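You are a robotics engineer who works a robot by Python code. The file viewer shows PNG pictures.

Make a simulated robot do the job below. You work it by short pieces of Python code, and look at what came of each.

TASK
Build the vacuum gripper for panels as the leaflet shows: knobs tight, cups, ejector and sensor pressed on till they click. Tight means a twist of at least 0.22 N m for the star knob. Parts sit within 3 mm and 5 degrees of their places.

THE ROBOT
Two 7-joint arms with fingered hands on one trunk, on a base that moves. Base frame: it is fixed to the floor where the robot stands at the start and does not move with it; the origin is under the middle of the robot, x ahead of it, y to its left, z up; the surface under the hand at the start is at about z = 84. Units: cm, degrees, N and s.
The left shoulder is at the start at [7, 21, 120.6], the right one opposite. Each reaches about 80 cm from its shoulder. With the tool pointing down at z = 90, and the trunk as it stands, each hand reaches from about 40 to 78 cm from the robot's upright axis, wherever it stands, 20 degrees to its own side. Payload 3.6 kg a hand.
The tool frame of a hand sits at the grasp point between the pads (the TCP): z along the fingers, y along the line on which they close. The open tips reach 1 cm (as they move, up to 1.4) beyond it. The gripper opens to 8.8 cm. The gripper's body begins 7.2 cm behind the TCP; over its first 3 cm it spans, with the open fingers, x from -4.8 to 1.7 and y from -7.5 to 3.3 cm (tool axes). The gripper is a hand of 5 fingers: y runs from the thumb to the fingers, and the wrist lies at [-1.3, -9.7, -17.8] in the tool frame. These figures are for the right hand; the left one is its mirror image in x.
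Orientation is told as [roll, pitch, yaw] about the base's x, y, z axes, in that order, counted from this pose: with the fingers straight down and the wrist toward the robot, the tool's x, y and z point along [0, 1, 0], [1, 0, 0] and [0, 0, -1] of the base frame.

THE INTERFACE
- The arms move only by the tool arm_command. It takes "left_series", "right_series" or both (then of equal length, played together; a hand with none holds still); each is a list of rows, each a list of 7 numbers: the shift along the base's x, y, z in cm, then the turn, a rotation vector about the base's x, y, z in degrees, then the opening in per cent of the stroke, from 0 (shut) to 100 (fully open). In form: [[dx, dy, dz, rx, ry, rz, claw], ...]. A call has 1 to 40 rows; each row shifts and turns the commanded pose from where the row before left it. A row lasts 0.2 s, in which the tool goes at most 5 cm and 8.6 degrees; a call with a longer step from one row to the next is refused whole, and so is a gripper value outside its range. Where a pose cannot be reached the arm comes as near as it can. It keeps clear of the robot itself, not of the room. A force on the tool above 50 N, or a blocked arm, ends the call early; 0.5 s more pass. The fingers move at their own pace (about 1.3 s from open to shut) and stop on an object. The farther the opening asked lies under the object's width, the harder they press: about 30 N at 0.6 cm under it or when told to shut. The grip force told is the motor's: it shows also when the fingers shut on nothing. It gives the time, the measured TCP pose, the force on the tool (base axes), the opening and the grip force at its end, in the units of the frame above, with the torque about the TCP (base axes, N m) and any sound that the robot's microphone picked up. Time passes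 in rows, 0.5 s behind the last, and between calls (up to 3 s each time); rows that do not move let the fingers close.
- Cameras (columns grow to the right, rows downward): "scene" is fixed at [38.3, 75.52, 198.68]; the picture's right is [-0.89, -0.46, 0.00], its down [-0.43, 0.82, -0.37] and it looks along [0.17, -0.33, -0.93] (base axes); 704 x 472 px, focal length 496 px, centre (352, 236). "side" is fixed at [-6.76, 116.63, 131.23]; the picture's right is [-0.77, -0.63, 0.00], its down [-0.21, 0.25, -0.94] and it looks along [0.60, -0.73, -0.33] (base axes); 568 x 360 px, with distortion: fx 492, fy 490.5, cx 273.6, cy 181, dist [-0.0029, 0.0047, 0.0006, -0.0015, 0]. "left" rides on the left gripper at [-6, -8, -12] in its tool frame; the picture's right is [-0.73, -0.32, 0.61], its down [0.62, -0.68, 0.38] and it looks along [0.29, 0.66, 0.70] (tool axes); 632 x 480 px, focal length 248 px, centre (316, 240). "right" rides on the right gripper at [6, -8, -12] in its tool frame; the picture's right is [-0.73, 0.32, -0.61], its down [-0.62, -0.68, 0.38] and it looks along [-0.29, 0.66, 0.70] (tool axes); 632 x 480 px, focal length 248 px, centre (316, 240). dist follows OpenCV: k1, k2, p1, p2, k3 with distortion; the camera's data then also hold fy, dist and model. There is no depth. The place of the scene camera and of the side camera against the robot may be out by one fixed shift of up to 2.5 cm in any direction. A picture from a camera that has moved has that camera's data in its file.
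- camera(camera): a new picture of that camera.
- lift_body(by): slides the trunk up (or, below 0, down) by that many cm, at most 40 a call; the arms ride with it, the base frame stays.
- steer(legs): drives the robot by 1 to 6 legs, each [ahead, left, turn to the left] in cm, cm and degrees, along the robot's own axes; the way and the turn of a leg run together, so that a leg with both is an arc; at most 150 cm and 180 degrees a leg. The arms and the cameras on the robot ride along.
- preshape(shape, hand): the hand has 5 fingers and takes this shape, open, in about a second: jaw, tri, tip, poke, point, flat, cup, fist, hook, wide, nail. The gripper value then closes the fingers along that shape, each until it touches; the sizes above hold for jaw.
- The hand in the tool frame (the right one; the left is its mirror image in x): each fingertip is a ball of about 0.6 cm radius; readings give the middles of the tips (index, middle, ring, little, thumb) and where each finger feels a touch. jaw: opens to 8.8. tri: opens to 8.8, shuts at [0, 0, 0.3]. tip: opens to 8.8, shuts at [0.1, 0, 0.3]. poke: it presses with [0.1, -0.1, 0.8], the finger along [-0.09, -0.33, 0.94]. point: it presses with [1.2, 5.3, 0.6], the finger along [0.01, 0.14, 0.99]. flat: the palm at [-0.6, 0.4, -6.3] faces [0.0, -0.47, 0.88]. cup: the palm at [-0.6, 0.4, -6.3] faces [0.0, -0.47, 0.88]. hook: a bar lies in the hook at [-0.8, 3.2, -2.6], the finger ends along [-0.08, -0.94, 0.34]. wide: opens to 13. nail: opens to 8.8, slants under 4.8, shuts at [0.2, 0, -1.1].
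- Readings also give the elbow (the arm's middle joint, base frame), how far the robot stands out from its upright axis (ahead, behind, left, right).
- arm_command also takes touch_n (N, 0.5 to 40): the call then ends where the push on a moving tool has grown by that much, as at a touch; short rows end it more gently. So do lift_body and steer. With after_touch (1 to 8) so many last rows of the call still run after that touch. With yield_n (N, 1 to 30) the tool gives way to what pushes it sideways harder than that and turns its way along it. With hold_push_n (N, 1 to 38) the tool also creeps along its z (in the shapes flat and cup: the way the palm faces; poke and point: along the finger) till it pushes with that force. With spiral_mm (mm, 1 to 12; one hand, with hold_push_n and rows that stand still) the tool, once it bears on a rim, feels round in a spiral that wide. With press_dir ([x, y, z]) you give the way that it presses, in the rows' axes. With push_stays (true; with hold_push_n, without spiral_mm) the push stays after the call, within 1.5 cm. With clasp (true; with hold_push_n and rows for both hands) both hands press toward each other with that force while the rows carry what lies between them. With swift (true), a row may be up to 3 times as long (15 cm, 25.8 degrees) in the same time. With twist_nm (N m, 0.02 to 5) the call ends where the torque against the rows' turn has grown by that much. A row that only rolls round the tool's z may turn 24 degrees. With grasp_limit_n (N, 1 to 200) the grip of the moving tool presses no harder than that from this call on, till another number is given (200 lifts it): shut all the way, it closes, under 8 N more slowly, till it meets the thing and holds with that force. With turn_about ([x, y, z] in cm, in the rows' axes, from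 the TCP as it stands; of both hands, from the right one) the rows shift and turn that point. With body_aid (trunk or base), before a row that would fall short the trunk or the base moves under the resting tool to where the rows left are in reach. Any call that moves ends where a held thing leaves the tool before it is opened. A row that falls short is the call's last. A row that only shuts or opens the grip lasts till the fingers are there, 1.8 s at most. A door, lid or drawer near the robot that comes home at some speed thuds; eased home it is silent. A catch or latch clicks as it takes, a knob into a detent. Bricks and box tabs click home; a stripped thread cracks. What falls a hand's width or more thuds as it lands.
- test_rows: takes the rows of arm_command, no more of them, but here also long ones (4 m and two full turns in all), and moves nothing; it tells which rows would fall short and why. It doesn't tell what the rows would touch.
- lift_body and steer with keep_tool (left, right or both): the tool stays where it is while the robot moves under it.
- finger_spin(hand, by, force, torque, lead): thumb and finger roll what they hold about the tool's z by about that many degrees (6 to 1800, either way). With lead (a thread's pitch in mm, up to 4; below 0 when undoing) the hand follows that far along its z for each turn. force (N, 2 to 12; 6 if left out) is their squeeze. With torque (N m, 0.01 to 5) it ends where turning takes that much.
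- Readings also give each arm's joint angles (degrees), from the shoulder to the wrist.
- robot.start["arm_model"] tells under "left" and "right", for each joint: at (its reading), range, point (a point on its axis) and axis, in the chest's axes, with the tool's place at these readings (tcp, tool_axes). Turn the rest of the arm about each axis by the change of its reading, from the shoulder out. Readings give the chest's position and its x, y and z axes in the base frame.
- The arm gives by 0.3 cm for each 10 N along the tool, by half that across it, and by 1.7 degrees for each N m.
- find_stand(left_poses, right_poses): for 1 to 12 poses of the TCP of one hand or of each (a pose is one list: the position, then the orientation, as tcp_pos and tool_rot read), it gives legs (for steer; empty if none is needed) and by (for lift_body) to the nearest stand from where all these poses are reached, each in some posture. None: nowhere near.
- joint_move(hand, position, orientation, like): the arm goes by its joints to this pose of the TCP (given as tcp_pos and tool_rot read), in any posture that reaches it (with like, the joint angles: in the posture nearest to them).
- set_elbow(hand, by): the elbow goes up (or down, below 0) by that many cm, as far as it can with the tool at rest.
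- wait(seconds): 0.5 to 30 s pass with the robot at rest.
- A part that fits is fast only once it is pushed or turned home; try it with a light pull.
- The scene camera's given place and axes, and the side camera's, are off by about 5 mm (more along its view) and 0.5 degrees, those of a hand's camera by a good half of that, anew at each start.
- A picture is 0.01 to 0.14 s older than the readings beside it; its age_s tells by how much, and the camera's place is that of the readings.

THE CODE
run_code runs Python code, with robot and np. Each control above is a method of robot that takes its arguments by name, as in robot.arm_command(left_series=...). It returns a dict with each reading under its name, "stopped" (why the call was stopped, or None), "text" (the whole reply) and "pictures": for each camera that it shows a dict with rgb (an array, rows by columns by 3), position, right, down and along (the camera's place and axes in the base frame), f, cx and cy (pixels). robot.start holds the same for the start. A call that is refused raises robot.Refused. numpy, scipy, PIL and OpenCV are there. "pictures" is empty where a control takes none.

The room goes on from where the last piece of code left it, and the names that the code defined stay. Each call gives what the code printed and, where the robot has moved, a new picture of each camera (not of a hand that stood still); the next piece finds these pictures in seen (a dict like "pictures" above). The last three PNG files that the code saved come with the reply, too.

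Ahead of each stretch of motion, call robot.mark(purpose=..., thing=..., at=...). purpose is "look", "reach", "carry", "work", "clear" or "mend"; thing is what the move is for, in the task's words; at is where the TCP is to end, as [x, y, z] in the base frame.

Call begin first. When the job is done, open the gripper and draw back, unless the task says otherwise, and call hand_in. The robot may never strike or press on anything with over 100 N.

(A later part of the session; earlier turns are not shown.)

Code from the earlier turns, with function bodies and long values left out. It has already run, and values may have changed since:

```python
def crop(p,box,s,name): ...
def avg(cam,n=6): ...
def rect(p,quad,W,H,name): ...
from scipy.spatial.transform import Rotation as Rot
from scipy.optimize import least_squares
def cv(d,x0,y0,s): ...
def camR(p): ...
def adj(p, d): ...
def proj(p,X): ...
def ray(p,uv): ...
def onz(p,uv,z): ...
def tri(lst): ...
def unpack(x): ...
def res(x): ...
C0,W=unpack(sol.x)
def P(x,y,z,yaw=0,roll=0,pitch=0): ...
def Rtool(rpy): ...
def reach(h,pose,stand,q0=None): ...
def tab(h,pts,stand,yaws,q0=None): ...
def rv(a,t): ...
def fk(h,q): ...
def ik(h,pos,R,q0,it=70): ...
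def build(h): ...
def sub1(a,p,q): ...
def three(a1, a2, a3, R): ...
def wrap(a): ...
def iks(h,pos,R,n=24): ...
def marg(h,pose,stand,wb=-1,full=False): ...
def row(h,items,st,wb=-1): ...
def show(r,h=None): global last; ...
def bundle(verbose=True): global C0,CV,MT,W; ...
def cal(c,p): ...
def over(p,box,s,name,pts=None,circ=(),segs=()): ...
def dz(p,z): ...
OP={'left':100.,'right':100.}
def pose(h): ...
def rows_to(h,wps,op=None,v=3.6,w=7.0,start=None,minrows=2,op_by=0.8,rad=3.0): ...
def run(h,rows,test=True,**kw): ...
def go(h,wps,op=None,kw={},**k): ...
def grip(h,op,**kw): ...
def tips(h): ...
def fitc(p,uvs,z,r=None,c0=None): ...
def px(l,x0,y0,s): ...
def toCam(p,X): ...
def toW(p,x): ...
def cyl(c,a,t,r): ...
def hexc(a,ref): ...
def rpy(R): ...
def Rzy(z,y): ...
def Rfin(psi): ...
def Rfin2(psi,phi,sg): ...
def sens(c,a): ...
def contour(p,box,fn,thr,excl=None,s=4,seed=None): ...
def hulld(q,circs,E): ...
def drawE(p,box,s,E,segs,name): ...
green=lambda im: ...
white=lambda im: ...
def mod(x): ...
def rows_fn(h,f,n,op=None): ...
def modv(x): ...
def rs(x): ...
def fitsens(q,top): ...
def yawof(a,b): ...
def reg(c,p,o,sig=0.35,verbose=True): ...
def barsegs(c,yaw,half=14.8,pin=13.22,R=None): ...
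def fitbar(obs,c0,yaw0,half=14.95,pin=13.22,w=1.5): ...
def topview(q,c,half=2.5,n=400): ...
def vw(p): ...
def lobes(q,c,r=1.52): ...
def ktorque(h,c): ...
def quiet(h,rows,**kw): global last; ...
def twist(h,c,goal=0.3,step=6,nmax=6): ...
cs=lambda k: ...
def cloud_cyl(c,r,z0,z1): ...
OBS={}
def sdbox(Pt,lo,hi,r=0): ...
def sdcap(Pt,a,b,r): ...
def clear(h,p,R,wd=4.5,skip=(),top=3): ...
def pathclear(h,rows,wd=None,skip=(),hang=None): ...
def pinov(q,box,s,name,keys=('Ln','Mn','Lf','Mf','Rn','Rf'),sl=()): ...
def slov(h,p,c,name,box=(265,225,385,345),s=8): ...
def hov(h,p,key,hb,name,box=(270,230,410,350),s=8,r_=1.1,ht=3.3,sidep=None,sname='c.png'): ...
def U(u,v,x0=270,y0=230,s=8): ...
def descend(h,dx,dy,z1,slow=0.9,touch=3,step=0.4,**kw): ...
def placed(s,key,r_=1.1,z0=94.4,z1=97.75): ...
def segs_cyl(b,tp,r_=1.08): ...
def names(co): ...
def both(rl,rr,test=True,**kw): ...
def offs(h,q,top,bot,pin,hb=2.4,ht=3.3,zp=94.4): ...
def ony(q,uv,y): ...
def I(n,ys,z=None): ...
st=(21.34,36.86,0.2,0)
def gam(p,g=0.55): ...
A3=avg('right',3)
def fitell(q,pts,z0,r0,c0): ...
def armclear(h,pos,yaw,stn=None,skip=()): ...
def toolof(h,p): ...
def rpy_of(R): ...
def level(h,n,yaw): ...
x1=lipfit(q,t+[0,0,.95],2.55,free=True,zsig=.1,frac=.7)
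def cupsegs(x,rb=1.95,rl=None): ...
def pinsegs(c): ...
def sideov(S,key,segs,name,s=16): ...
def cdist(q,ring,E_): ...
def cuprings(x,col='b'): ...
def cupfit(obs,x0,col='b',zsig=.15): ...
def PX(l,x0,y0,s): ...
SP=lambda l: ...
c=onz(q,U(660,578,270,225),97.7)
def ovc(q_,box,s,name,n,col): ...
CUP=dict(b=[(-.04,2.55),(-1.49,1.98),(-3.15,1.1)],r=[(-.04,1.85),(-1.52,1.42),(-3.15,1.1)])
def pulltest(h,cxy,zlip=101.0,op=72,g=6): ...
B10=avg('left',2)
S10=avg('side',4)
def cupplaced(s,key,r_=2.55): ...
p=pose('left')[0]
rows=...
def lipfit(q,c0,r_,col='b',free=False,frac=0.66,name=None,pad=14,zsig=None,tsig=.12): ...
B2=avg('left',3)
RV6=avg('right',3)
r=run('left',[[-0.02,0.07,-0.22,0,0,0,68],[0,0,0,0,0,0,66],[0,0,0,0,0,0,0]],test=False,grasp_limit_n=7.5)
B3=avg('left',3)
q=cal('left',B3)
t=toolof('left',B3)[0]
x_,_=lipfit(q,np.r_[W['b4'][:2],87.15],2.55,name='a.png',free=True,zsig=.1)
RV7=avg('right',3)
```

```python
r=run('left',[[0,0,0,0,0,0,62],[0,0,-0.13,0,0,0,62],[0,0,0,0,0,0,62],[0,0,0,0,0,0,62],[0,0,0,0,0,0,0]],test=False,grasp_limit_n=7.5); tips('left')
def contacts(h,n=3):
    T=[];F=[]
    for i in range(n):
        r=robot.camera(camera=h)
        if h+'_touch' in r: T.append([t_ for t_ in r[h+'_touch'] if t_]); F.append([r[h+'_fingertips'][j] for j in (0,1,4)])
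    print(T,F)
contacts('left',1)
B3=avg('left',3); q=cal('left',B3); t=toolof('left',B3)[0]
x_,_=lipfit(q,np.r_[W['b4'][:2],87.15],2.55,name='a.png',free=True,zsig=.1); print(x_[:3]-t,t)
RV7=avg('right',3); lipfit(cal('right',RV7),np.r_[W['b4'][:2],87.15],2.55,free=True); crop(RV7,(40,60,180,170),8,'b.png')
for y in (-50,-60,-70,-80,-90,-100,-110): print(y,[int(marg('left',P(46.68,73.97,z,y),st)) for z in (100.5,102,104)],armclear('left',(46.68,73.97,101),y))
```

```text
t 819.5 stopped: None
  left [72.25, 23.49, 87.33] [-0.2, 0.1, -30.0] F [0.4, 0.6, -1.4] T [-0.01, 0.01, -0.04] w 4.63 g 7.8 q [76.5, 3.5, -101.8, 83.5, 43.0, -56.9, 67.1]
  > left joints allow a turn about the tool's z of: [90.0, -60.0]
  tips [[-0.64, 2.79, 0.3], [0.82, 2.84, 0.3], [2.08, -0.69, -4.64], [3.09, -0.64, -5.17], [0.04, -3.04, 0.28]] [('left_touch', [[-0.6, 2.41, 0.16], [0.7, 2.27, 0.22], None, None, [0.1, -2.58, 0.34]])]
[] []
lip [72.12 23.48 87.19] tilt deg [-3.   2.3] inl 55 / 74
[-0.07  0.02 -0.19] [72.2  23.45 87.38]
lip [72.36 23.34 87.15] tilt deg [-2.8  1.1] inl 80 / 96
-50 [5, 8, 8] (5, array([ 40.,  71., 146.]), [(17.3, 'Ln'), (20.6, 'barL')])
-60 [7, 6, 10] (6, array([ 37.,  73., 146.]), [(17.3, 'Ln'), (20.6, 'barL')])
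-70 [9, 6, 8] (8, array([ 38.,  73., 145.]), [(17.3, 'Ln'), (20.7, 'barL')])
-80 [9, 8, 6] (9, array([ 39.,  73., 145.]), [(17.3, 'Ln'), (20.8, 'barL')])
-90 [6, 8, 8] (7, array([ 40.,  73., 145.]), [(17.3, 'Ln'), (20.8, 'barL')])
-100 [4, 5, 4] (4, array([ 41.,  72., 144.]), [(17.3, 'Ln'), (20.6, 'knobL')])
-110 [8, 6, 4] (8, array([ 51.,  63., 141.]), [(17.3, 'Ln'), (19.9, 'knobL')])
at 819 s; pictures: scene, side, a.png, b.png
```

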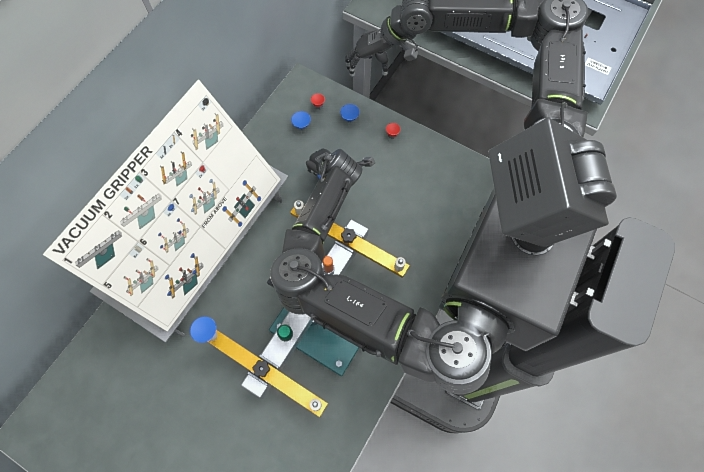

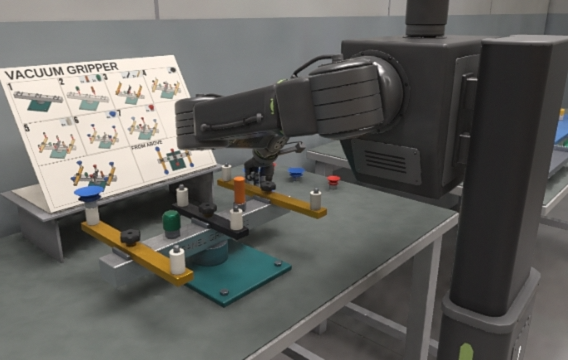

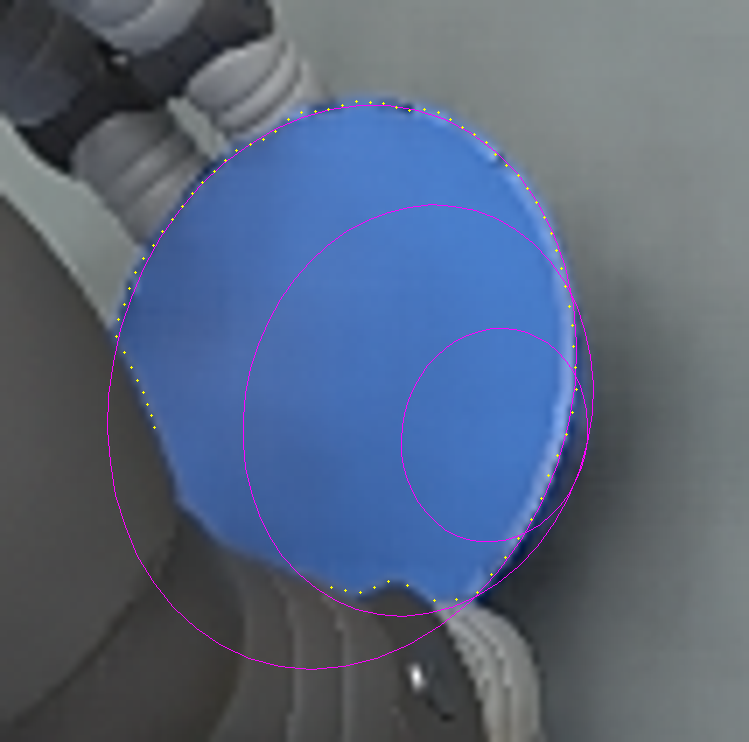

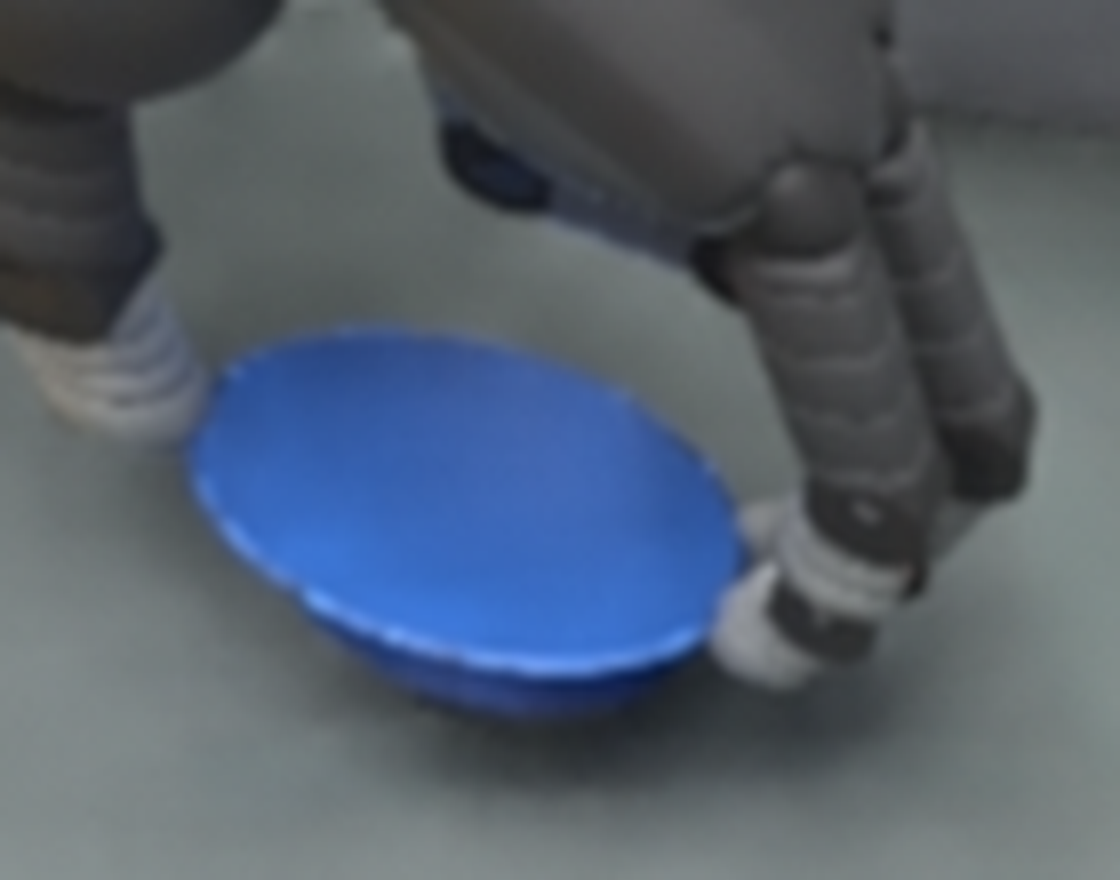

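```python
p=pose('left')[0]
for y in (-55,-80):
    rows=rows_to('left',[(p[0],p[1],100,-30),(68,34,106,-35),(46.68,73.97,105,y),(46.68,73.97,101,y)],v=3.5,rad=4)
    print(y,robot.test_rows(left_series=rows)['text'][:400])
for stn in [(15,38,0,0),(15,38,0,-4),(14,37,0,-4),(14,37,0,-8),(13,37,0,-8),(15,36,0,2)]:
    print(stn)
    print('  R',row('right',[I('b2',[10,20],87.4),I('b1',[20,40],87.4),I('r1',[0,10],87.4),I('r2',[40],87.4),I('Rf',[50,70],104),I('Mf',[50,65],104),I('Rn',[105,120,135],104),I('Mn',[80,95,110],104)],stn))
    for y in (-50,-65,-80): print('  L',y,[(int(m[0]),None if m[1] is None else m[1].round(0)) for m in [marg('left',P(46.68,73.97,102,y),stn,full=True)]])
print({k:[j['range'] for j in v['joints']] if 'joints' in v else v for k,v in robot.start['arm_model'].items()} if isinstance(robot.start['arm_model'],dict) else '')
```

```text
-55 left hand would fall short: row 15, 16, 17, 18 (row 15: joint 4 at its end (1 is at the shoulder); short by 1.2 cm and 0.0 degrees; another posture of the arm reaches the last pose; with body_aid the robot looks for a place from which the rows are in reach)
left fingertips at the last pose, as now bent (base frame): [[47.8, 71.2, 100.6], [49.0, 72.1, 100.6], [48.1, 75.6, 105.6], [48.9, 76.2, 106.1
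-80 every row is in reach
left fingertips at the last pose, as now bent (base frame): [[46.5, 71.0, 100.6], [48.0, 71.3, 100.6], [48.7, 74.8, 105.6], [49.7, 75.1, 106.1], [46.2, 77.0, 100.6]]
(15, 38, 0, 0)
  R b2 37@10 | b1 46@20 | r1 37@0 | r2 45@40 | Rf 37@70 | Mf 23@65 | Rn 24@135 | Mn 26@80
  L -50 [(13, array([ 152.,   15.,  131.,  130., -114.,  -54., -157.]))]
  L -65 [(12, array([ 150.,   16.,  133.,  125., -125.,  -58., -159.]))]
  L -80 [(9, array([ 148.,   16.,  136.,  120., -134.,  -62., -163.]))]
(15, 38, 0, -4)
  R b2 43@10 | b1 42@20 | r1 42@0 | r2 42@40 | Rf 36@50 | Mf 23@65 | Rn 21@135 | Mn 26@80
  L -50 [(14, array([ 151.,    5.,  126.,  130., -114.,  -65., -153.]))]
  L -65 [(14, array([ 156.,   12.,  131.,  124., -129.,  -62., -153.]))]
  L -80 [(13, array([ 153.,   12.,  134.,  120., -137.,  -67., -158.]))]
(14, 37, 0, -4)
  R b2 38@10 | b1 42@20 | r1 39@0 | r2 42@40 | Rf 36@50 | Mf 20@65 | Rn 23@120 | Mn 24@80
  L -50 [(15, array([ 150.,    7.,  126.,  127., -115.,  -66., -152.]))]
  L -65 [(15, array([ 155.,   13.,  132.,  121., -130.,  -63., -151.]))]
  L -80 [(12, array([ 152.,   14.,  134.,  116., -138.,  -68., -157.]))]
(14, 37, 0, -8)
  R b2 39@10 | b1 38@20 | r1 38@0 | r2 39@40 | Rf 32@50 | Mf 19@65 | Rn 24@120 | Mn 24@80
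  L -50 [(11, array([ 155.,    3.,  124.,  125., -120.,  -69., -145.]))]
  L -65 [(10, array([ 159.,    9.,  130.,  120., -134.,  -68., -146.]))]
  L -80 [(7, array([ 163.,   16.,  137.,  115., -148.,  -69., -145.]))]
(13, 37, 0, -8)
  R b2 35@10 | b1 37@20 | r1 36@0 | r2 39@40 | Rf 31@50 | Mf 18@50 | Rn 23@120 | Mn 24@80
  L -50 [(11, array([ 154.,    3.,  125.,  124., -119.,  -69., -144.]))]
  L -65 [(11, array([ 158.,   10.,  131.,  118., -133.,  -68., -144.]))]
  L -80 [(8, array([ 161.,   16.,  138.,  113., -147.,  -69., -144.]))]
(15, 36, 0, 2)
  R b2 35@10 | b1 48@20 | r1 36@0 | r2 45@40 | Rf 37@70 | Mf 19@65 | Rn 27@135 | Mn 22@80
  L -50 [(13, array([ 156.,   26.,  133.,  126., -122.,  -45., -153.]))]
  L -65 [(11, array([ 148.,   21.,  133.,  121., -126.,  -57., -161.]))]
  L -80 [(7, array([ 145.,   21.,  136.,  116., -135.,  -62., -164.]))]
{'left': {'at': [-48.54, 82.95, 74.27, 125.0, 82.97, -81.02, 28.5], 'range': [[-66.0, 170.0], [-23.0, 147.0], [-147.0, 147.0], [2.0, 144.0], [-164.0, 164.0], [-81.0, 81.0], [-172.0, 172.0]], 'point': [[6.72, 14.07, 0.05], [6.72, 20.86, 0.06], [5.87, 30.0, -0.68], [6.5, 51.66, -1.14], [15.09, 49.81, 3.11], [30.65, 40.45, 11.02], [33.97, 40.45, 6.64]], 'axis': [[0.0, -1.0, -0.0014], [0.6639, 0.001, -0.7478], [0.0918, -0.9925, 0.0802], [0.4378, -0.0321, -0.8985], [-0.7853, 0.473, -0.3995], [-0.3809, -0.8778, -0.2905], [-0.6047, -0.0011, 0.7964]], 'slides': [False, False, False, False, False, False, False], 'tcp': [40.4, 39.21, -6.73], 'tool_axes': [[0.0009, 1.0, 0.0021], [1.0, -0.0009, 0.0037], [0.0037, 0.0021, -1.0]]}, 'right': {'at': [110.43, 21.56, -93.94, 92.79, -106.12, 80.9, -106.93], 'range': [[-66.0, 170.0], [-23.0, 147.0], [-147.0, 147.0], [2.0, 144.0], [-164.0, 164.0], [-81.0, 81.0], [-172.0, 172.0]], 'point': [[6.72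, -14.4, 0.01], [6.72, -21.19, 0.0], [14.73, -24.58, 3.0], [34.5, -29.78, 10.2], [40.11, -21.91, 11.62], [46.53, -3.21, 12.6], [49.86, -3.2, 8.22]], 'axis': [[0.0, -1.0, -0.0014], [0.3513, 0.0013, -0.9363], [0.8708, -0.3679, 0.3262], [-0.3268, 0.0627, 0.943], [0.3246, 0.9446, 0.0497], [-0.762, 0.2922, -0.5779], [0.6047, 0.0016, -0.7965]], 'slides': [False, False, False, False, False, False, False], 'tcp': [56.29, -1.91, -5.14], 'tool_axes': [[-0.0001, 1.0, 0.0019], [1.0, 0.0001, 0.0036], [0.0036, 0.0019, -1.0]]}}
at 819 s; pictures: scene, side
```

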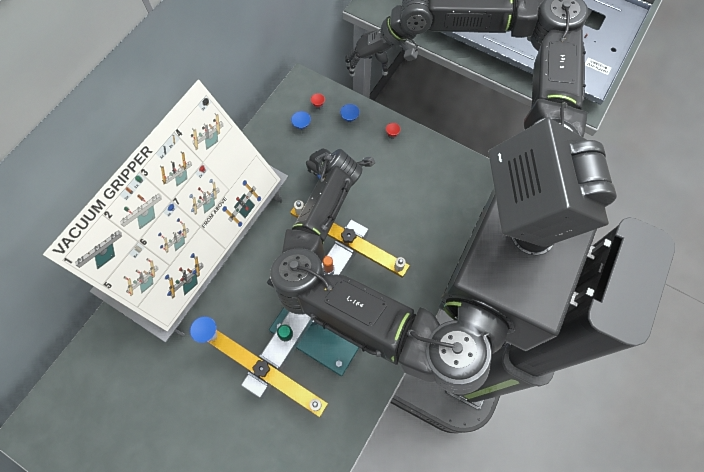

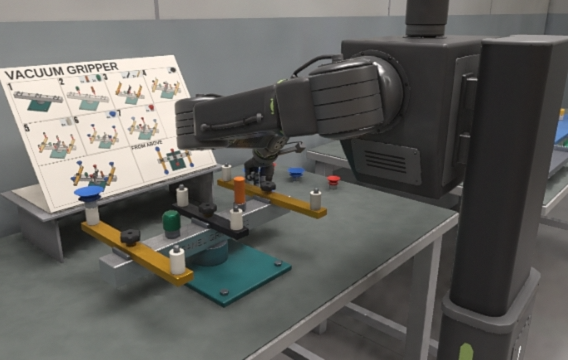

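```python
def natural(h,pos,yaw,stn=None):
    stn=stn or st; Rz=rv([0,0,1],np.radians(stn[2]))
    ps=Rz.T@(np.array(pos,float)-np.array([stn[0],stn[1],120.55+stn[3]])); R=Rz.T@Rtool([0,0,yaw])
    o=[s for s in iks(h,ps,R,72) if s[1][2]<0 and s[1][5]<0 and -8<s[2][2]<10]
    if not o: return None
    b=max(o,key=lambda s:s[0]); return int(b[0]),b[1].round(0),(b[2]+[stn[0],stn[1],120.55+stn[3]]).round(0)
for stn in (st,(15,37,0,0)):
    for y in (-60,-70,-80,-90,-100): print(stn[0],'Ln',y,natural('left',(46.68,73.97,103),y,stn))
    for y in (105,120,135): print(stn[0],'Rn',y,natural('right',(44.78,39.95,103),y,stn))
    for y in (80,95,110): print(stn[0],'Mn',y,natural('right',(50.72,56.75,103),y,stn))
```

```text
21.34 Ln -60 (11, array([ 91., 123., -90., 133., 120., -68., -56.]), array([ 14.,  85., 120.]))
21.34 Ln -70 (14, array([ 73., 120., -79., 130., 129., -65., -70.]), array([ 16.,  86., 125.]))
21.34 Ln -80 (16, array([ 53., 120., -66., 127., 138., -64., -85.]), array([ 18.,  86., 129.]))
21.34 Ln -90 (12, array([ 48., 117., -62., 125., 138., -69., -92.]), array([ 20.,  86., 129.]))
21.34 Ln -100 (7, array([ 43., 115., -56., 123., 138., -74., -99.]), array([ 22.,  87., 129.]))
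21.34 Rn 105 (2, array([ 106.,   29., -104.,  141.,   90.,  -39.,    8.]), array([ 55.,   3., 128.]))
21.34 Rn 120 (8, array([ 105.,   27., -103.,  136.,  108.,  -41.,  -21.]), array([ 56.,   4., 128.]))
21.34 Rn 135 (13, array([ 104.,   24., -103.,  130.,  122.,  -47.,  -44.]), array([ 56.,   6., 127.]))
21.34 Mn 80 (22, array([ 95.,  -1., -93., 112.,  70., -55.,  41.]), array([ 59.,  19., 123.]))
21.34 Mn 95 (23, array([ 91.,   0., -90., 108.,  81., -54.,  16.]), array([ 59.,  18., 121.]))
21.34 Mn 110 (22, array([ 90.,  -1., -90., 102.,  96., -53.,  -9.]), array([ 59.,  19., 121.]))
15 Ln -60 (19, array([ 76., 110., -79., 125., 122., -61., -54.]), array([ 14.,  88., 123.]))
15 Ln -70 (22, array([ 39., 113., -53., 121., 137., -56., -74.]), array([ 17.,  87., 129.]))
15 Ln -80 (19, array([ 33., 111., -47., 118., 139., -62., -83.]), array([ 18.,  87., 129.]))
15 Ln -90 (13, array([ 25., 109., -39., 116., 140., -68., -90.]), array([ 20.,  87., 129.]))
15 Ln -100 (7, array([ 16., 108., -30., 113., 140., -73., -97.]), array([ 22.,  87., 129.]))
15 Rn 105 (14, array([ 105.,   31., -104.,  130.,  104.,  -41.,  -13.]), array([ 49.,   2., 127.]))
15 Rn 120 (20, array([ 104.,   29., -103.,  124.,  119.,  -46.,  -38.]), array([ 49.,   4., 127.]))
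15 Rn 135 (25, array([ 103.,   25., -103.,  118.,  128.,  -54.,  -57.]), array([ 50.,   5., 126.]))
15 Mn 80 (24, array([ 90.,   2., -90., 102.,  76., -56.,  24.]), array([ 52.,  18., 121.]))
15 Mn 95 (24, array([ 90.,   1., -89.,  96.,  90., -54.,  -0.]), array([ 52.,  18., 120.]))
15 Mn 110 (22, array([ 89.,  -0., -89.,  90., 104., -57., -24.]), array([ 52.,  19., 120.]))
at 819 s; pictures: none, as the robot has not moved
```

```python
OBS.pop('b4',None)
robot.mark(purpose='carry',thing='blue cup',at=[46.68,73.97,101.2])
e=level('left',[np.tan(np.radians(-3.1)),np.tan(np.radians(2.1)),1],-72); print(e)
p=pose('left')[0]
rows=rows_to('left',[(p[0],p[1],103,-30),(66,38,106.5,-40),(46.68,73.9,105.5,e),(46.68,73.9,102.6,e)],v=3.2,rad=5)
rows=[[0,0,.3,0,0,0,0]]+rows_to('left',[(p[0],p[1],103,-30),(66,38,106.5,-40),(46.68,73.9,105.5,e),(46.68,73.9,102.6,e)],v=3.2,rad=5,start=(p+[0,0,.3],pose('left')[1]))
print(len(rows),pathclear('left',rows,wd=5,hang=(2.0,2.0)))
r=run('left',rows); tips('left')
B4=avg('left',3); S4=avg('side',5); q=cal('left',B4); t=toolof('left',B4)[0]
x1,El=lipfit(q,t+[0,0,-.2],2.55,free=True,zsig=.08); print(x1[:3]-t)
over(gam(q,.75),(270,225,410,345),8,'a.png',segs=cuprings(x1)+pinsegs(W['Ln']))
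sideov(S4,'Ln',cuprings(x1)+pinsegs(W['Ln']),'b.png')
```

```text
[  0.07   3.83 -72.  ]
27 [(0.6, 'held-Ln'), (2.9, 'held-ej'), (3.7, 'Ln'), (4.7, 'held-barL')]
t 824.9 stopped: stopped in row 25 (left hand): the held thing left the tool; the commanded pose is now the measured one
  left [49.42, 69.05, 105.66] [0.3, 3.3, -68.1] F [1.2, 0.7, -0.5] T [-0.01, 0.03, 0.01] w 2.03 g 0.1 q [94.3, 110.8, -84.9, 136.9, 118.5, -72.0, -44.3]
  > left joints allow a turn about the tool's z of: [20.0, -20.0]
  > heard: thud
  > stopped in row 25 (left hand): the held thing left the tool; the commanded pose is now the measured one
  tips [[-0.72, 1.48, 0.33], [0.79, 1.44, 0.29], [2.06, -0.57, -4.59], [2.99, -0.73, -5.24], [-0.03, -1.76, 0.3]] []
Traceback (most recent call last):
  File "code143", line 10, in <module>
    x1,El=lipfit(q,t+[0,0,-.2],2.55,free=True,zsig=.08); print(x1[:3]-t)
          ~~~~~~^^^^^^^^^^^^^^^^^^^^^^^^^^^^^^^^^^^^^^^
  File "code138", line 24, in lipfit
    w=1/np.sqrt(1+(cdist(q,mk(x),E_)/fs)**4)
                   ~~~~~^^^^^^^^^^^^
  File "code131", line 2, in cdist
    eq=ConvexHull(proj(q,ring)).equations; E_=np.atleast_2d(E_); return (E_@eq[:,:2].T+eq[:,2]).max(1)
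                                                                         ~~^~~~~~~~~~~
ValueError: matmul: Input operand 1 has a mismatch in its core dimension 0, with gufunc signature (n?,k),(k,m?)->(n?,m?) (size 2 is different from 0)
at 826 s; pictures: scene, left, side
```

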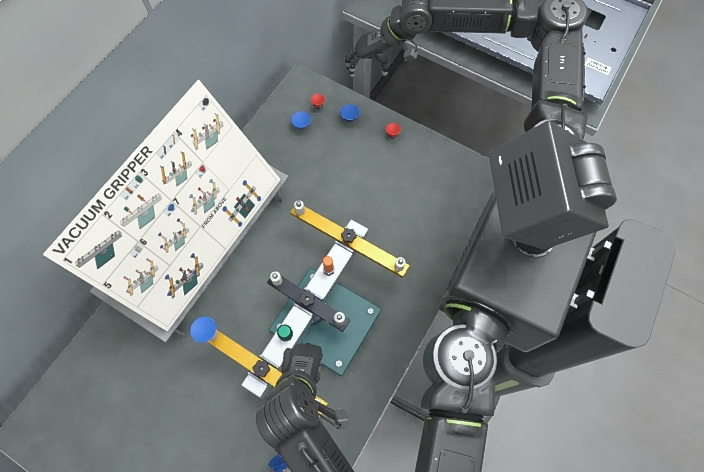

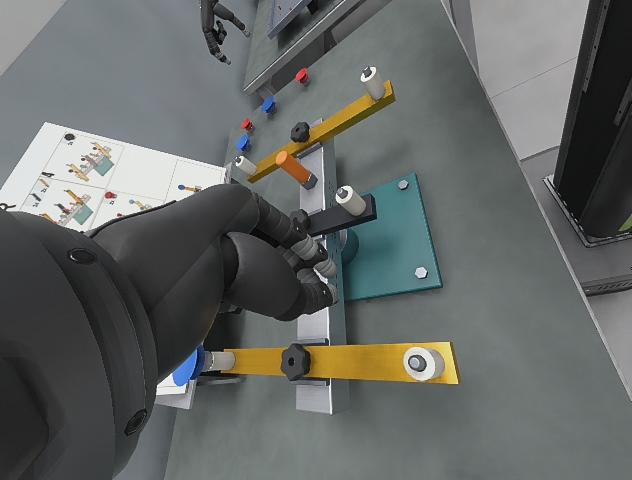

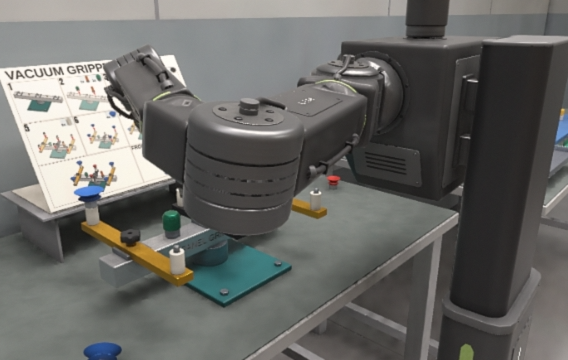

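```python
r=robot.wait(seconds=2); last=r; print([l for l in r['text'].split('\n') if 'heard' in l])
Sc=avg('scene',4); Sd=avg('side',4); Lc=avg('left',2); Rc=avg('right',2)
crop(Sc,(240,420,330,472),10,'a.png'); crop(Sd,(60,320,150,360),10,'b.png')
print(tri([(C0['scene'],(278,463)),(C0['side'],(103,351))]))
```

```text
[]
[48.73 87.22 86.75]
at 828 s; pictures: scene, side, a.png, b.png
```

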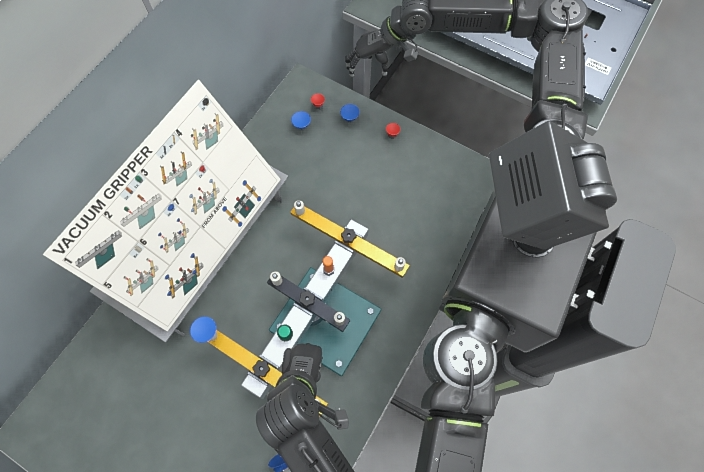

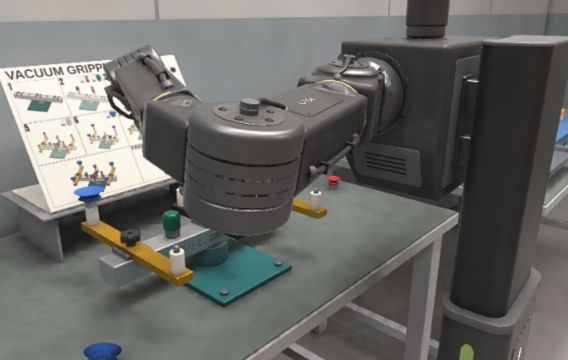

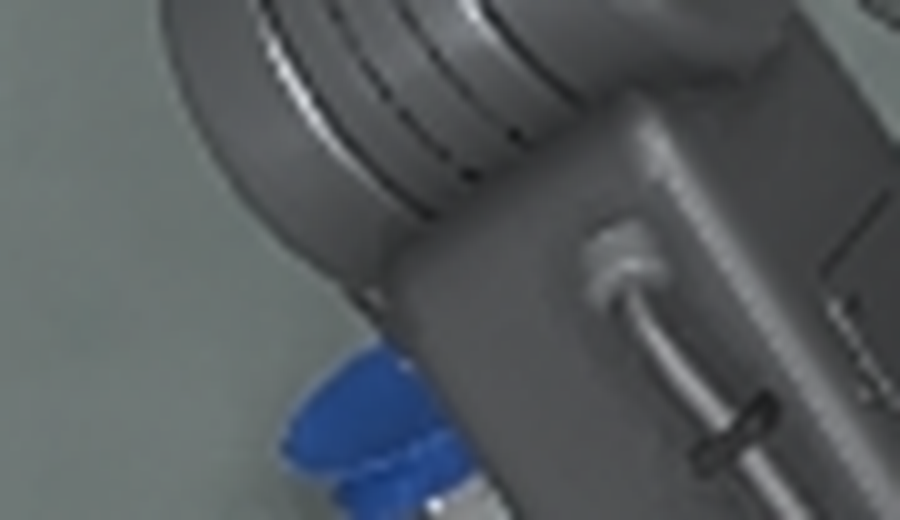

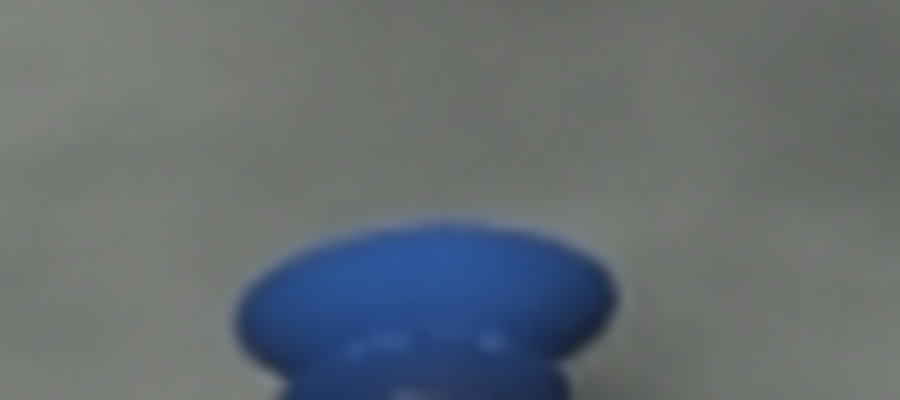

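```python
def nat2(h,pos,R,stn=None,lo=-14,hi=12):
    stn=stn or st; Rz=rv([0,0,1],np.radians(stn[2]))
    ps=Rz.T@(np.array(pos,float)-np.array([stn[0],stn[1],120.55+stn[3]]))
    o=[s for s in iks(h,ps,Rz.T@R,48) if s[1][2]<0 and s[1][5]<0 and lo<s[2][2]<hi]
    if not o: return None
    b=max(o,key=lambda s:s[0]); return int(b[0]),b[1].round(0),(b[2]+[stn[0],stn[1],120.55+stn[3]]).round(0)
def Rtilt(yaw,th):
    """tool with the given yaw, its back leaning by th toward the tool's +x"""
    R=Rtool([0,0,yaw]); u=-R[:,2]; return Rot.from_rotvec(np.cross(u,R[:,0])*np.radians(th)).as_matrix()@R
# pose of the lying cup from the two fixed cameras
qsc=dict(C0['scene']); qsc['rgb']=Sc['rgb']; qsd=dict(C0['side']); qsd['rgb']=Sd['rgb']
def lying(x,el=21):
    a=np.array([np.cos(np.radians(x[2]))*np.cos(np.radians(el)),np.sin(np.radians(x[2]))*np.cos(np.radians(el)),np.sin(np.radians(el))]); c_=np.array([x[0],x[1],84+2.55*np.cos(np.radians(el))]); return c_,a
def lyrings(x,el=21):
    c_,a=lying(x,el); return [cyl(c_,a,t_,r_) for t_,r_ in CUP['b']]
obs=[(qsd,0,PX([(236,320),(280,262),(360,228),(450,218),(550,235),(605,270),(618,300)],60,320,10)),(qsd,1,PX([(278,398),(570,392)],60,320,10)),(qsc,0,PX([(280,452),(300,405),(340,368),(385,340)],240,420,10)),(qsc,1,PX([(332,492),(350,518)],240,420,10))]
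s_=least_squares(lambda x:np.concatenate([cdist(q_,lyrings(x)[i],np.array(E_)) for q_,i,E_ in obs]),[49,87,-28]); xl=s_.x; print(xl,s_.fun.round(1))
over(qsc,(240,420,330,472),10,'a.png',segs=lyrings(xl)); over(qsd,(60,320,150,360),10,'b.png',segs=lyrings(xl))
cl,al=lying(xl); g=cl-1.2*al; print('groove centre',g)
for y in (-105,-118,-130):
    for th in (-10,0,10,20,30): print(y,th,nat2('left',g+[0,0,.3],Rtilt(y,th)))
for y in (-30,-45,-60,-75,-90,-118):
    for th in (-50,-60,-69): print('stand',y,th,nat2('left',(56,88,86.3),Rtilt(y,th)))
```

```text
[ 48.96  86.7  -40.36] [ 0.2 -0.6 -0.7 -0.7 -0.4  0.   0.2 -0.6  0.3  0.5  0.5  0.8  1.   0.3  0.5]
groove centre [48.1  87.43 85.95]
-105 -10 (14, array([   3.,  100.,  -51.,   86.,  149.,  -65., -150.]), array([ 30.,  88., 124.]))
-105 0 (12, array([ -30.,  105.,  -23.,   84.,  151.,  -67., -144.]), array([ 34.,  88., 125.]))
-105 10 (10, array([ -49.,  111.,  -10.,   80.,  153.,  -70., -138.]), array([ 38.,  87., 125.]))
-105 20 (5, array([ -61.,  117.,   -3.,   76.,  156.,  -75., -134.]), array([ 42.,  85., 125.]))
-105 30 (-5, array([ -71.,  127.,   -5.,   69.,  165.,  -80., -134.]), array([ 46.,  82., 124.]))
-118 -10 (11, array([ -26.,  104.,  -27.,   84.,  151.,  -68., -161.]), array([ 33.,  88., 125.]))
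-118 0 (11, array([ -43.,  111.,  -16.,   83.,  152.,  -68., -155.]), array([ 37.,  87., 126.]))
-118 10 (9, array([ -54.,  118.,  -10.,   81.,  154.,  -70., -149.]), array([ 41.,  85., 127.]))
-118 20 (4, array([ -62.,  120.,   -2.,   78.,  149.,  -75., -139.]), array([ 43.,  84., 125.]))
-118 30 (-4, array([ -70.,  130.,   -5.,   74.,  158.,  -77., -138.]), array([ 48.,  81., 125.]))
-130 -10 (5, array([ -29.,  101.,  -18.,   83.,  139.,  -75., -162.]), array([ 33.,  88., 124.]))
-130 0 (10, array([ -47.,  113.,  -11.,   84.,  147.,  -70., -160.]), array([ 38.,  86., 126.]))
-130 10 (11, array([ -55.,  120.,   -8.,   84.,  148.,  -70., -153.]), array([ 42.,  84., 127.]))
-130 20 (4, array([ -61.,  122.,   -2.,   82.,  142.,  -74., -143.]), array([ 44.,  84., 126.]))
-130 30 (-2, array([ -68.,  129.,   -1.,   79.,  144.,  -76., -137.]), array([ 47.,  82., 125.]))
stand -30 -50 (24, array([  45.,  101., -102.,  120.,  -41.,  -40.,   72.]), array([ 26.,  88., 122.]))
stand -30 -60 (24, array([  59.,   98., -119.,  119.,  -47.,  -52.,   68.]), array([ 26.,  88., 120.]))
stand -30 -69 (14, array([  5.,  93., -72., 118., -51., -66.,  68.]), array([ 29.,  89., 119.]))
stand -45 -50 (30, array([  59.,  104., -114.,  114.,  -72.,  -25.,   91.]), array([ 23.,  88., 122.]))
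stand -45 -60 (30, array([  44.,  100., -108.,  114.,  -72.,  -42.,   86.]), array([ 25.,  88., 122.]))
stand -45 -69 (23, array([ 15.,  96., -85., 112., -72., -57.,  82.]), array([ 28.,  89., 121.]))
stand -60 -50 (38, array([  44.,  103., -102.,  106., -116.,  -27.,  129.]), array([ 25.,  88., 123.]))
stand -60 -60 (38, array([  29.,  101.,  -95.,  105., -101.,  -42.,  109.]), array([ 26.,  88., 123.]))
stand -60 -69 (31, array([  46.,   98., -114.,  103.,  -99.,  -50.,  100.]), array([ 26.,  88., 121.]))
stand -75 -50 (32, array([ -21.,  106.,  -51.,   96., -122.,  -48.,  136.]), array([ 32.,  88., 126.]))
stand -75 -60 (32, array([  39.,   99., -102.,   95., -132.,  -45.,  131.]), array([ 26.,  88., 122.]))
stand -75 -69 (24, array([  18.,   96.,  -87.,   93., -120.,  -57.,  116.]), array([ 28.,  89., 121.]))
stand -90 -50 (21, array([ -30.,  104.,  -40.,   85., -143.,  -57.,  147.]), array([ 33.,  88., 124.]))
stand -90 -60 (19, array([  -5.,   96.,  -61.,   83., -145.,  -59.,  139.]), array([ 30.,  88., 121.]))
stand -90 -69 (15, array([  11.,   93.,  -78.,   80., -141.,  -65.,  130.]), array([ 29.,  89., 119.]))
stand -118 -50 (0, array([ 12.,  85., -53.,  62., 165., -81., 167.]), array([ 31.,  88., 116.]))
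stand -118 -60 (-5, array([  75.,   81., -135.,   57., -170.,  -86.,  147.]), array([ 34.,  88., 117.]))
stand -118 -69 (-11, array([  4.,  77., -45.,  50., 174., -92., 150.]), array([ 31.,  87., 112.]))
at 828 s; pictures: a.png, b.png
```

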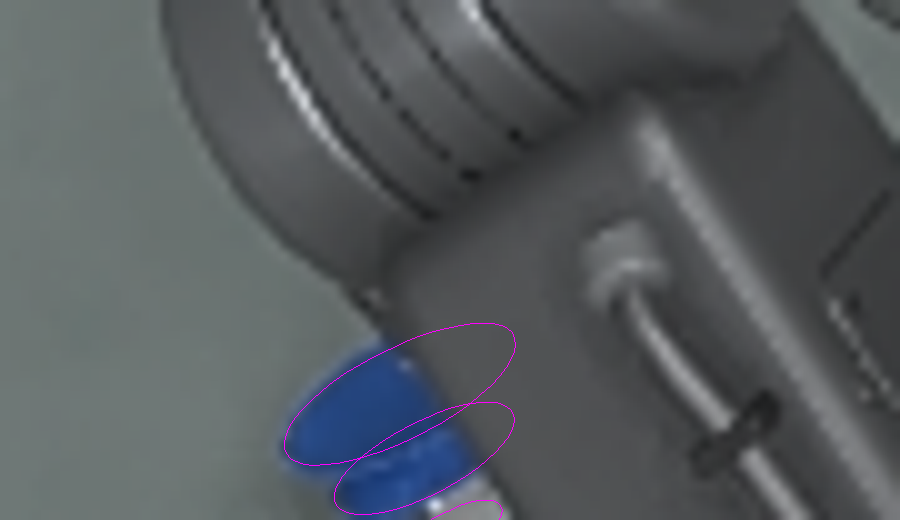

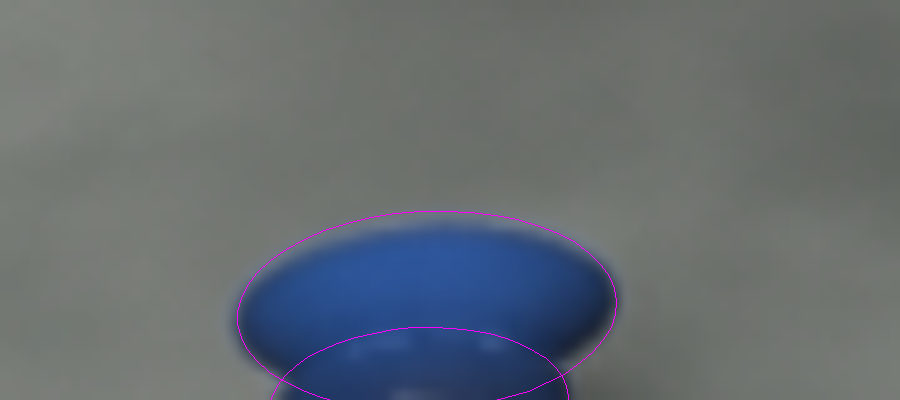

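```python
for stn in [(14,55,0,0),(10,58,0,0),(14,62,0,0),(10,65,0,0),(6,62,0,0),(14,68,0,0)]:
    print(stn)
    for th in (0,15): print('  pick',th,nat2('left',g+[0,0,.3],Rtilt(-127,th),stn))
    for y in (-60,-75,-90): print('  stand',y,nat2('left',(55,88,86.3),Rtilt(y,-55),stn))
    print('  regrip',nat2('left',(55,88,86.5),Rtilt(-65,0),stn))
    print('  Ln',nat2('left',(46.68,73.97,102),Rtilt(-85,0),stn))
qq=cal('right',A3) if False else None
print(onz(C0['scene'],(0,440),84),onz(C0['scene'],(30,471),84))
```

```text
(14, 55, 0, 0)
  pick 0 (11, array([  92.,   73., -124.,  102.,  123.,  -69., -115.]), array([ 32., 104., 119.]))
  pick 15 (5, array([  95.,   62., -131.,   95.,  126.,  -76., -106.]), array([ 37., 102., 120.]))
  stand -60 (17, array([-38.,  61.,  -0., 127.,  -9., -23.,  -4.]), array([ 14., 103., 107.]))
  stand -75 (22, array([-44.,  85.,  -5., 121., -72., -15.,  69.]), array([ 21., 106., 117.]))
  stand -90 (14, array([ -52.,   96.,   -1.,  113., -126.,  -23.,  122.]), array([ 25., 106., 120.]))
  regrip (39, array([ 66.,  82., -95., 104., 116., -40., -63.]), array([ 27., 106., 118.]))
  Ln (7, array([ 33.,  75., -30., 137., 104., -70., -33.]), array([ 28., 105., 114.]))
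(10, 58, 0, 0)
  pick 0 (14, array([  98.,   61., -132.,   96.,  132.,  -65., -116.]), array([ 33., 105., 121.]))
  pick 15 (7, array([  97.,   51., -135.,   88.,  135.,  -73., -108.]), array([ 38., 101., 121.]))
  stand -60 (19, array([ -7.,  70., -32., 124., -18., -31.,  14.]), array([ 18., 107., 109.]))
  stand -75 (25, array([-18.,  70., -17., 119.,  13., -10., -23.]), array([ 16., 107., 109.]))
  stand -90 (32, array([ -18.,   69.,  -13.,  111.,  119.,  -17., -134.]), array([ 16., 107., 109.]))
  regrip (42, array([  74.,   73., -101.,  100.,  115.,  -39.,  -58.]), array([ 28., 107., 117.]))
  Ln (14, array([ 75.,  71., -75., 130., 105., -61., -31.]), array([ 29., 107., 118.]))
(14, 62, 0, 0)
  pick 0 (20, array([  93.,   65., -126.,  108.,  123.,  -60., -105.]), array([ 36., 110., 120.]))
  pick 15 (13, array([  95.,   54., -131.,  101.,  129.,  -68.,  -97.]), array([ 40., 107., 121.]))
  stand -60 (11, array([ -7.,  70., -41., 132., -27., -42.,  18.]), array([ 21., 111., 108.]))
  stand -75 (15, array([-28.,  64., -12., 128.,   5., -17., -23.]), array([ 17., 110., 107.]))
  stand -90 (22, array([ -29.,   63.,   -5.,  122.,   89.,  -16., -110.]), array([ 16., 110., 107.]))
  regrip (31, array([ 33.,  74., -56., 112.,  93., -45., -41.]), array([ 28., 112., 112.]))
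  Ln (4, array([ 65.,  66., -65., 139.,  95., -63., -16.]), array([ 35., 110., 116.]))
(10, 65, 0, 0)
  pick 0 (19, array([  89.,   57., -121.,  101.,  126.,  -61., -103.]), array([ 35., 110., 119.]))
  pick 15 (12, array([  97.,   43., -135.,   92.,  138.,  -66., -101.]), array([ 41., 105., 122.]))
  stand -60 (16, array([ 21.,  66., -66., 127., -21., -47.,  18.]), array([ 23., 113., 107.]))
  stand -75 (19, array([  8.,  69., -48., 124., -13., -24.,   3.]), array([ 20., 114., 108.]))
  stand -90 (25, array([  2.,  70., -37., 118.,  58.,  -9., -72.]), array([ 19., 114., 108.]))
  regrip (37, array([ 65.,  68., -90., 106.,  97., -38., -38.]), array([ 30., 113., 115.]))
  Ln (13, array([ 72.,  57., -72., 130.,  94., -62., -15.]), array([ 35., 110., 116.]))
(6, 62, 0, 0)
  pick 0 (15, array([  93.,   53., -126.,   89.,  135.,  -65., -114.]), array([ 33., 106., 120.]))
  pick 15 (8, array([  97.,   39., -138.,   79.,  145.,  -72., -110.]), array([ 38., 101., 122.]))
  stand -60 (24, array([ 22.,  66., -60., 120., -15., -39.,  15.]), array([ 20., 110., 108.]))
  stand -75 (28, array([ 12.,  68., -47., 116.,   2., -17.,  -8.]), array([ 18., 111., 108.]))
  stand -90 (35, array([  10.,   68.,  -40.,  109.,  100.,  -12., -111.]), array([ 17., 111., 108.]))
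  regrip (43, array([  77.,   64., -103.,   94.,  114.,  -38.,  -53.]), array([ 28., 109., 116.]))
  Ln (22, array([ 94.,  60., -96., 121., 108., -53., -30.]), array([ 31., 108., 122.]))
(14, 68, 0, 0)
  pick 0 (22, array([  82.,   60., -113.,  112.,  116.,  -59.,  -92.]), array([ 38., 114., 117.]))
  pick 15 (17, array([  94.,   47., -130.,  103.,  130.,  -62.,  -90.]), array([ 43., 110., 121.]))
  stand -60 (10, array([ 38.,  65., -91., 134., -29., -60.,  28.]), array([ 30., 115., 108.]))
  stand -75 (12, array([  6.,  69., -53., 131., -22., -32.,   9.]), array([ 24., 117., 108.]))
  stand -90 (17, array([ -4.,  70., -38., 127.,  12., -12., -30.]), array([ 22., 117., 108.]))
  regrip (27, array([ 34.,  66., -57., 117.,  79., -48., -26.]), array([ 30., 116., 110.]))
  Ln (5, array([ 77.,  54., -78., 138.,  88., -60.,  -3.]), array([ 41., 112., 117.]))
[104.51 111.8   84.  ] [ 94.7  113.47  84.  ]
at 828 s; pictures: none, as the robot has not moved
```

```python
robot.mark(purpose='mend',thing='blue cup',at=[48.1,87.4,86.2])
OP['left']=25
rows=rows_to('left',[(61.2,62.2,106.5,-88)],op=80,v=2.5)
print(pathclear('left',rows))
r=run('left',rows); print(r['left_elbow'])
r=robot.preshape(shape='tip',hand='left'); OP['left']=100; show(r,'left')
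r=robot.steer(legs=[[-13.2,25.1,0]]); show(r); print(r['robot x, y, heading'],r['left_elbow'])
st=(*r['robot x, y, heading'],0)
rows=rows_to('left',[(48.1,87.4,94,-120)],op=78,v=2.5)
print(pathclear('left',rows))
r=run('left',rows); print(r['left_elbow']); tips('left')
C1=avg('left',3); q=cal('left',C1); Sc=avg('scene',3); Sd=avg('side',3)
over(gam(q,.8),(300,230,440,370),7,'a.png',segs=lyrings(xl))
```

```text
[(6.9, 'Ln'), (7.6, 'se'), (8.5, 'Mf'), (8.9, 'knobM')]
t 831.3 stopped: None
  left [61.41, 62.17, 106.3] [0.0, -0.1, -88.1] F [0.4, 0.0, -0.2] T [-0.01, 0.03, 0.03] w 7.11 g 0.0 q [91.0, 77.7, -83.8, 115.7, 122.2, -72.7, -52.9]
  > left joints allow a turn about the tool's z of: [20.0, -90.0]
[37.48, 87.41, 120.73]
t 832.2 stopped: None
  left [61.42, 62.15, 106.28] [0.0, -0.1, -88.1] F [-1.1, -0.1, -0.2] T [-0.01, 0.03, -0.01] w 8.23 g 0.1 q [91.0, 77.7, -83.8, 115.7, 122.2, -72.7, -52.9]
t 834.6 stopped: None
  left [47.84, 87.55, 106.38] [0.0, 0.0, -87.8] F [0.2, 0.3, -0.6] T [0.0, -0.03, 0.01] w 8.75 g 0.1 q [90.9, 77.8, -83.8, 115.8, 122.2, -72.6, -52.9]
  right [59.66, 25.51, 101.0] [0.3, -0.1, 25.5] F [1.1, -0.2, 0.4] T [-0.04, -0.01, 0.02] w 6.96 g 0.0 q [93.9, 80.0, -97.2, 102.3, 92.6, -49.4, -3.9]
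[7.76, 62.33, 0.3] [23.67, 112.69, 121.23]
[(6.0, 'Ln'), (6.4, 'barL'), (9.7, 'beam'), (15.2, 'knobL')]
t 836.8 stopped: None
  left [48.03, 87.4, 94.05] [0.0, 0.0, -120.1] F [0.2, -0.5, 0.1] T [0.01, 0.01, 0.02] w 7.25 g 0.2 q [82.1, 66.2, -95.3, 103.5, 121.6, -76.2, -90.9]
  > left joints allow a turn about the tool's z of: [70.0, -140.0]
[29.51, 110.35, 117.83]
  tips [[0.05, 4.14, 0.39], [0.85, -0.28, -3.95], [2.11, -0.63, -4.69], [3.12, -0.64, -5.2], [0.0, -4.11, 0.32]] []
at 837 s; pictures: scene, right, left, side, a.png
```

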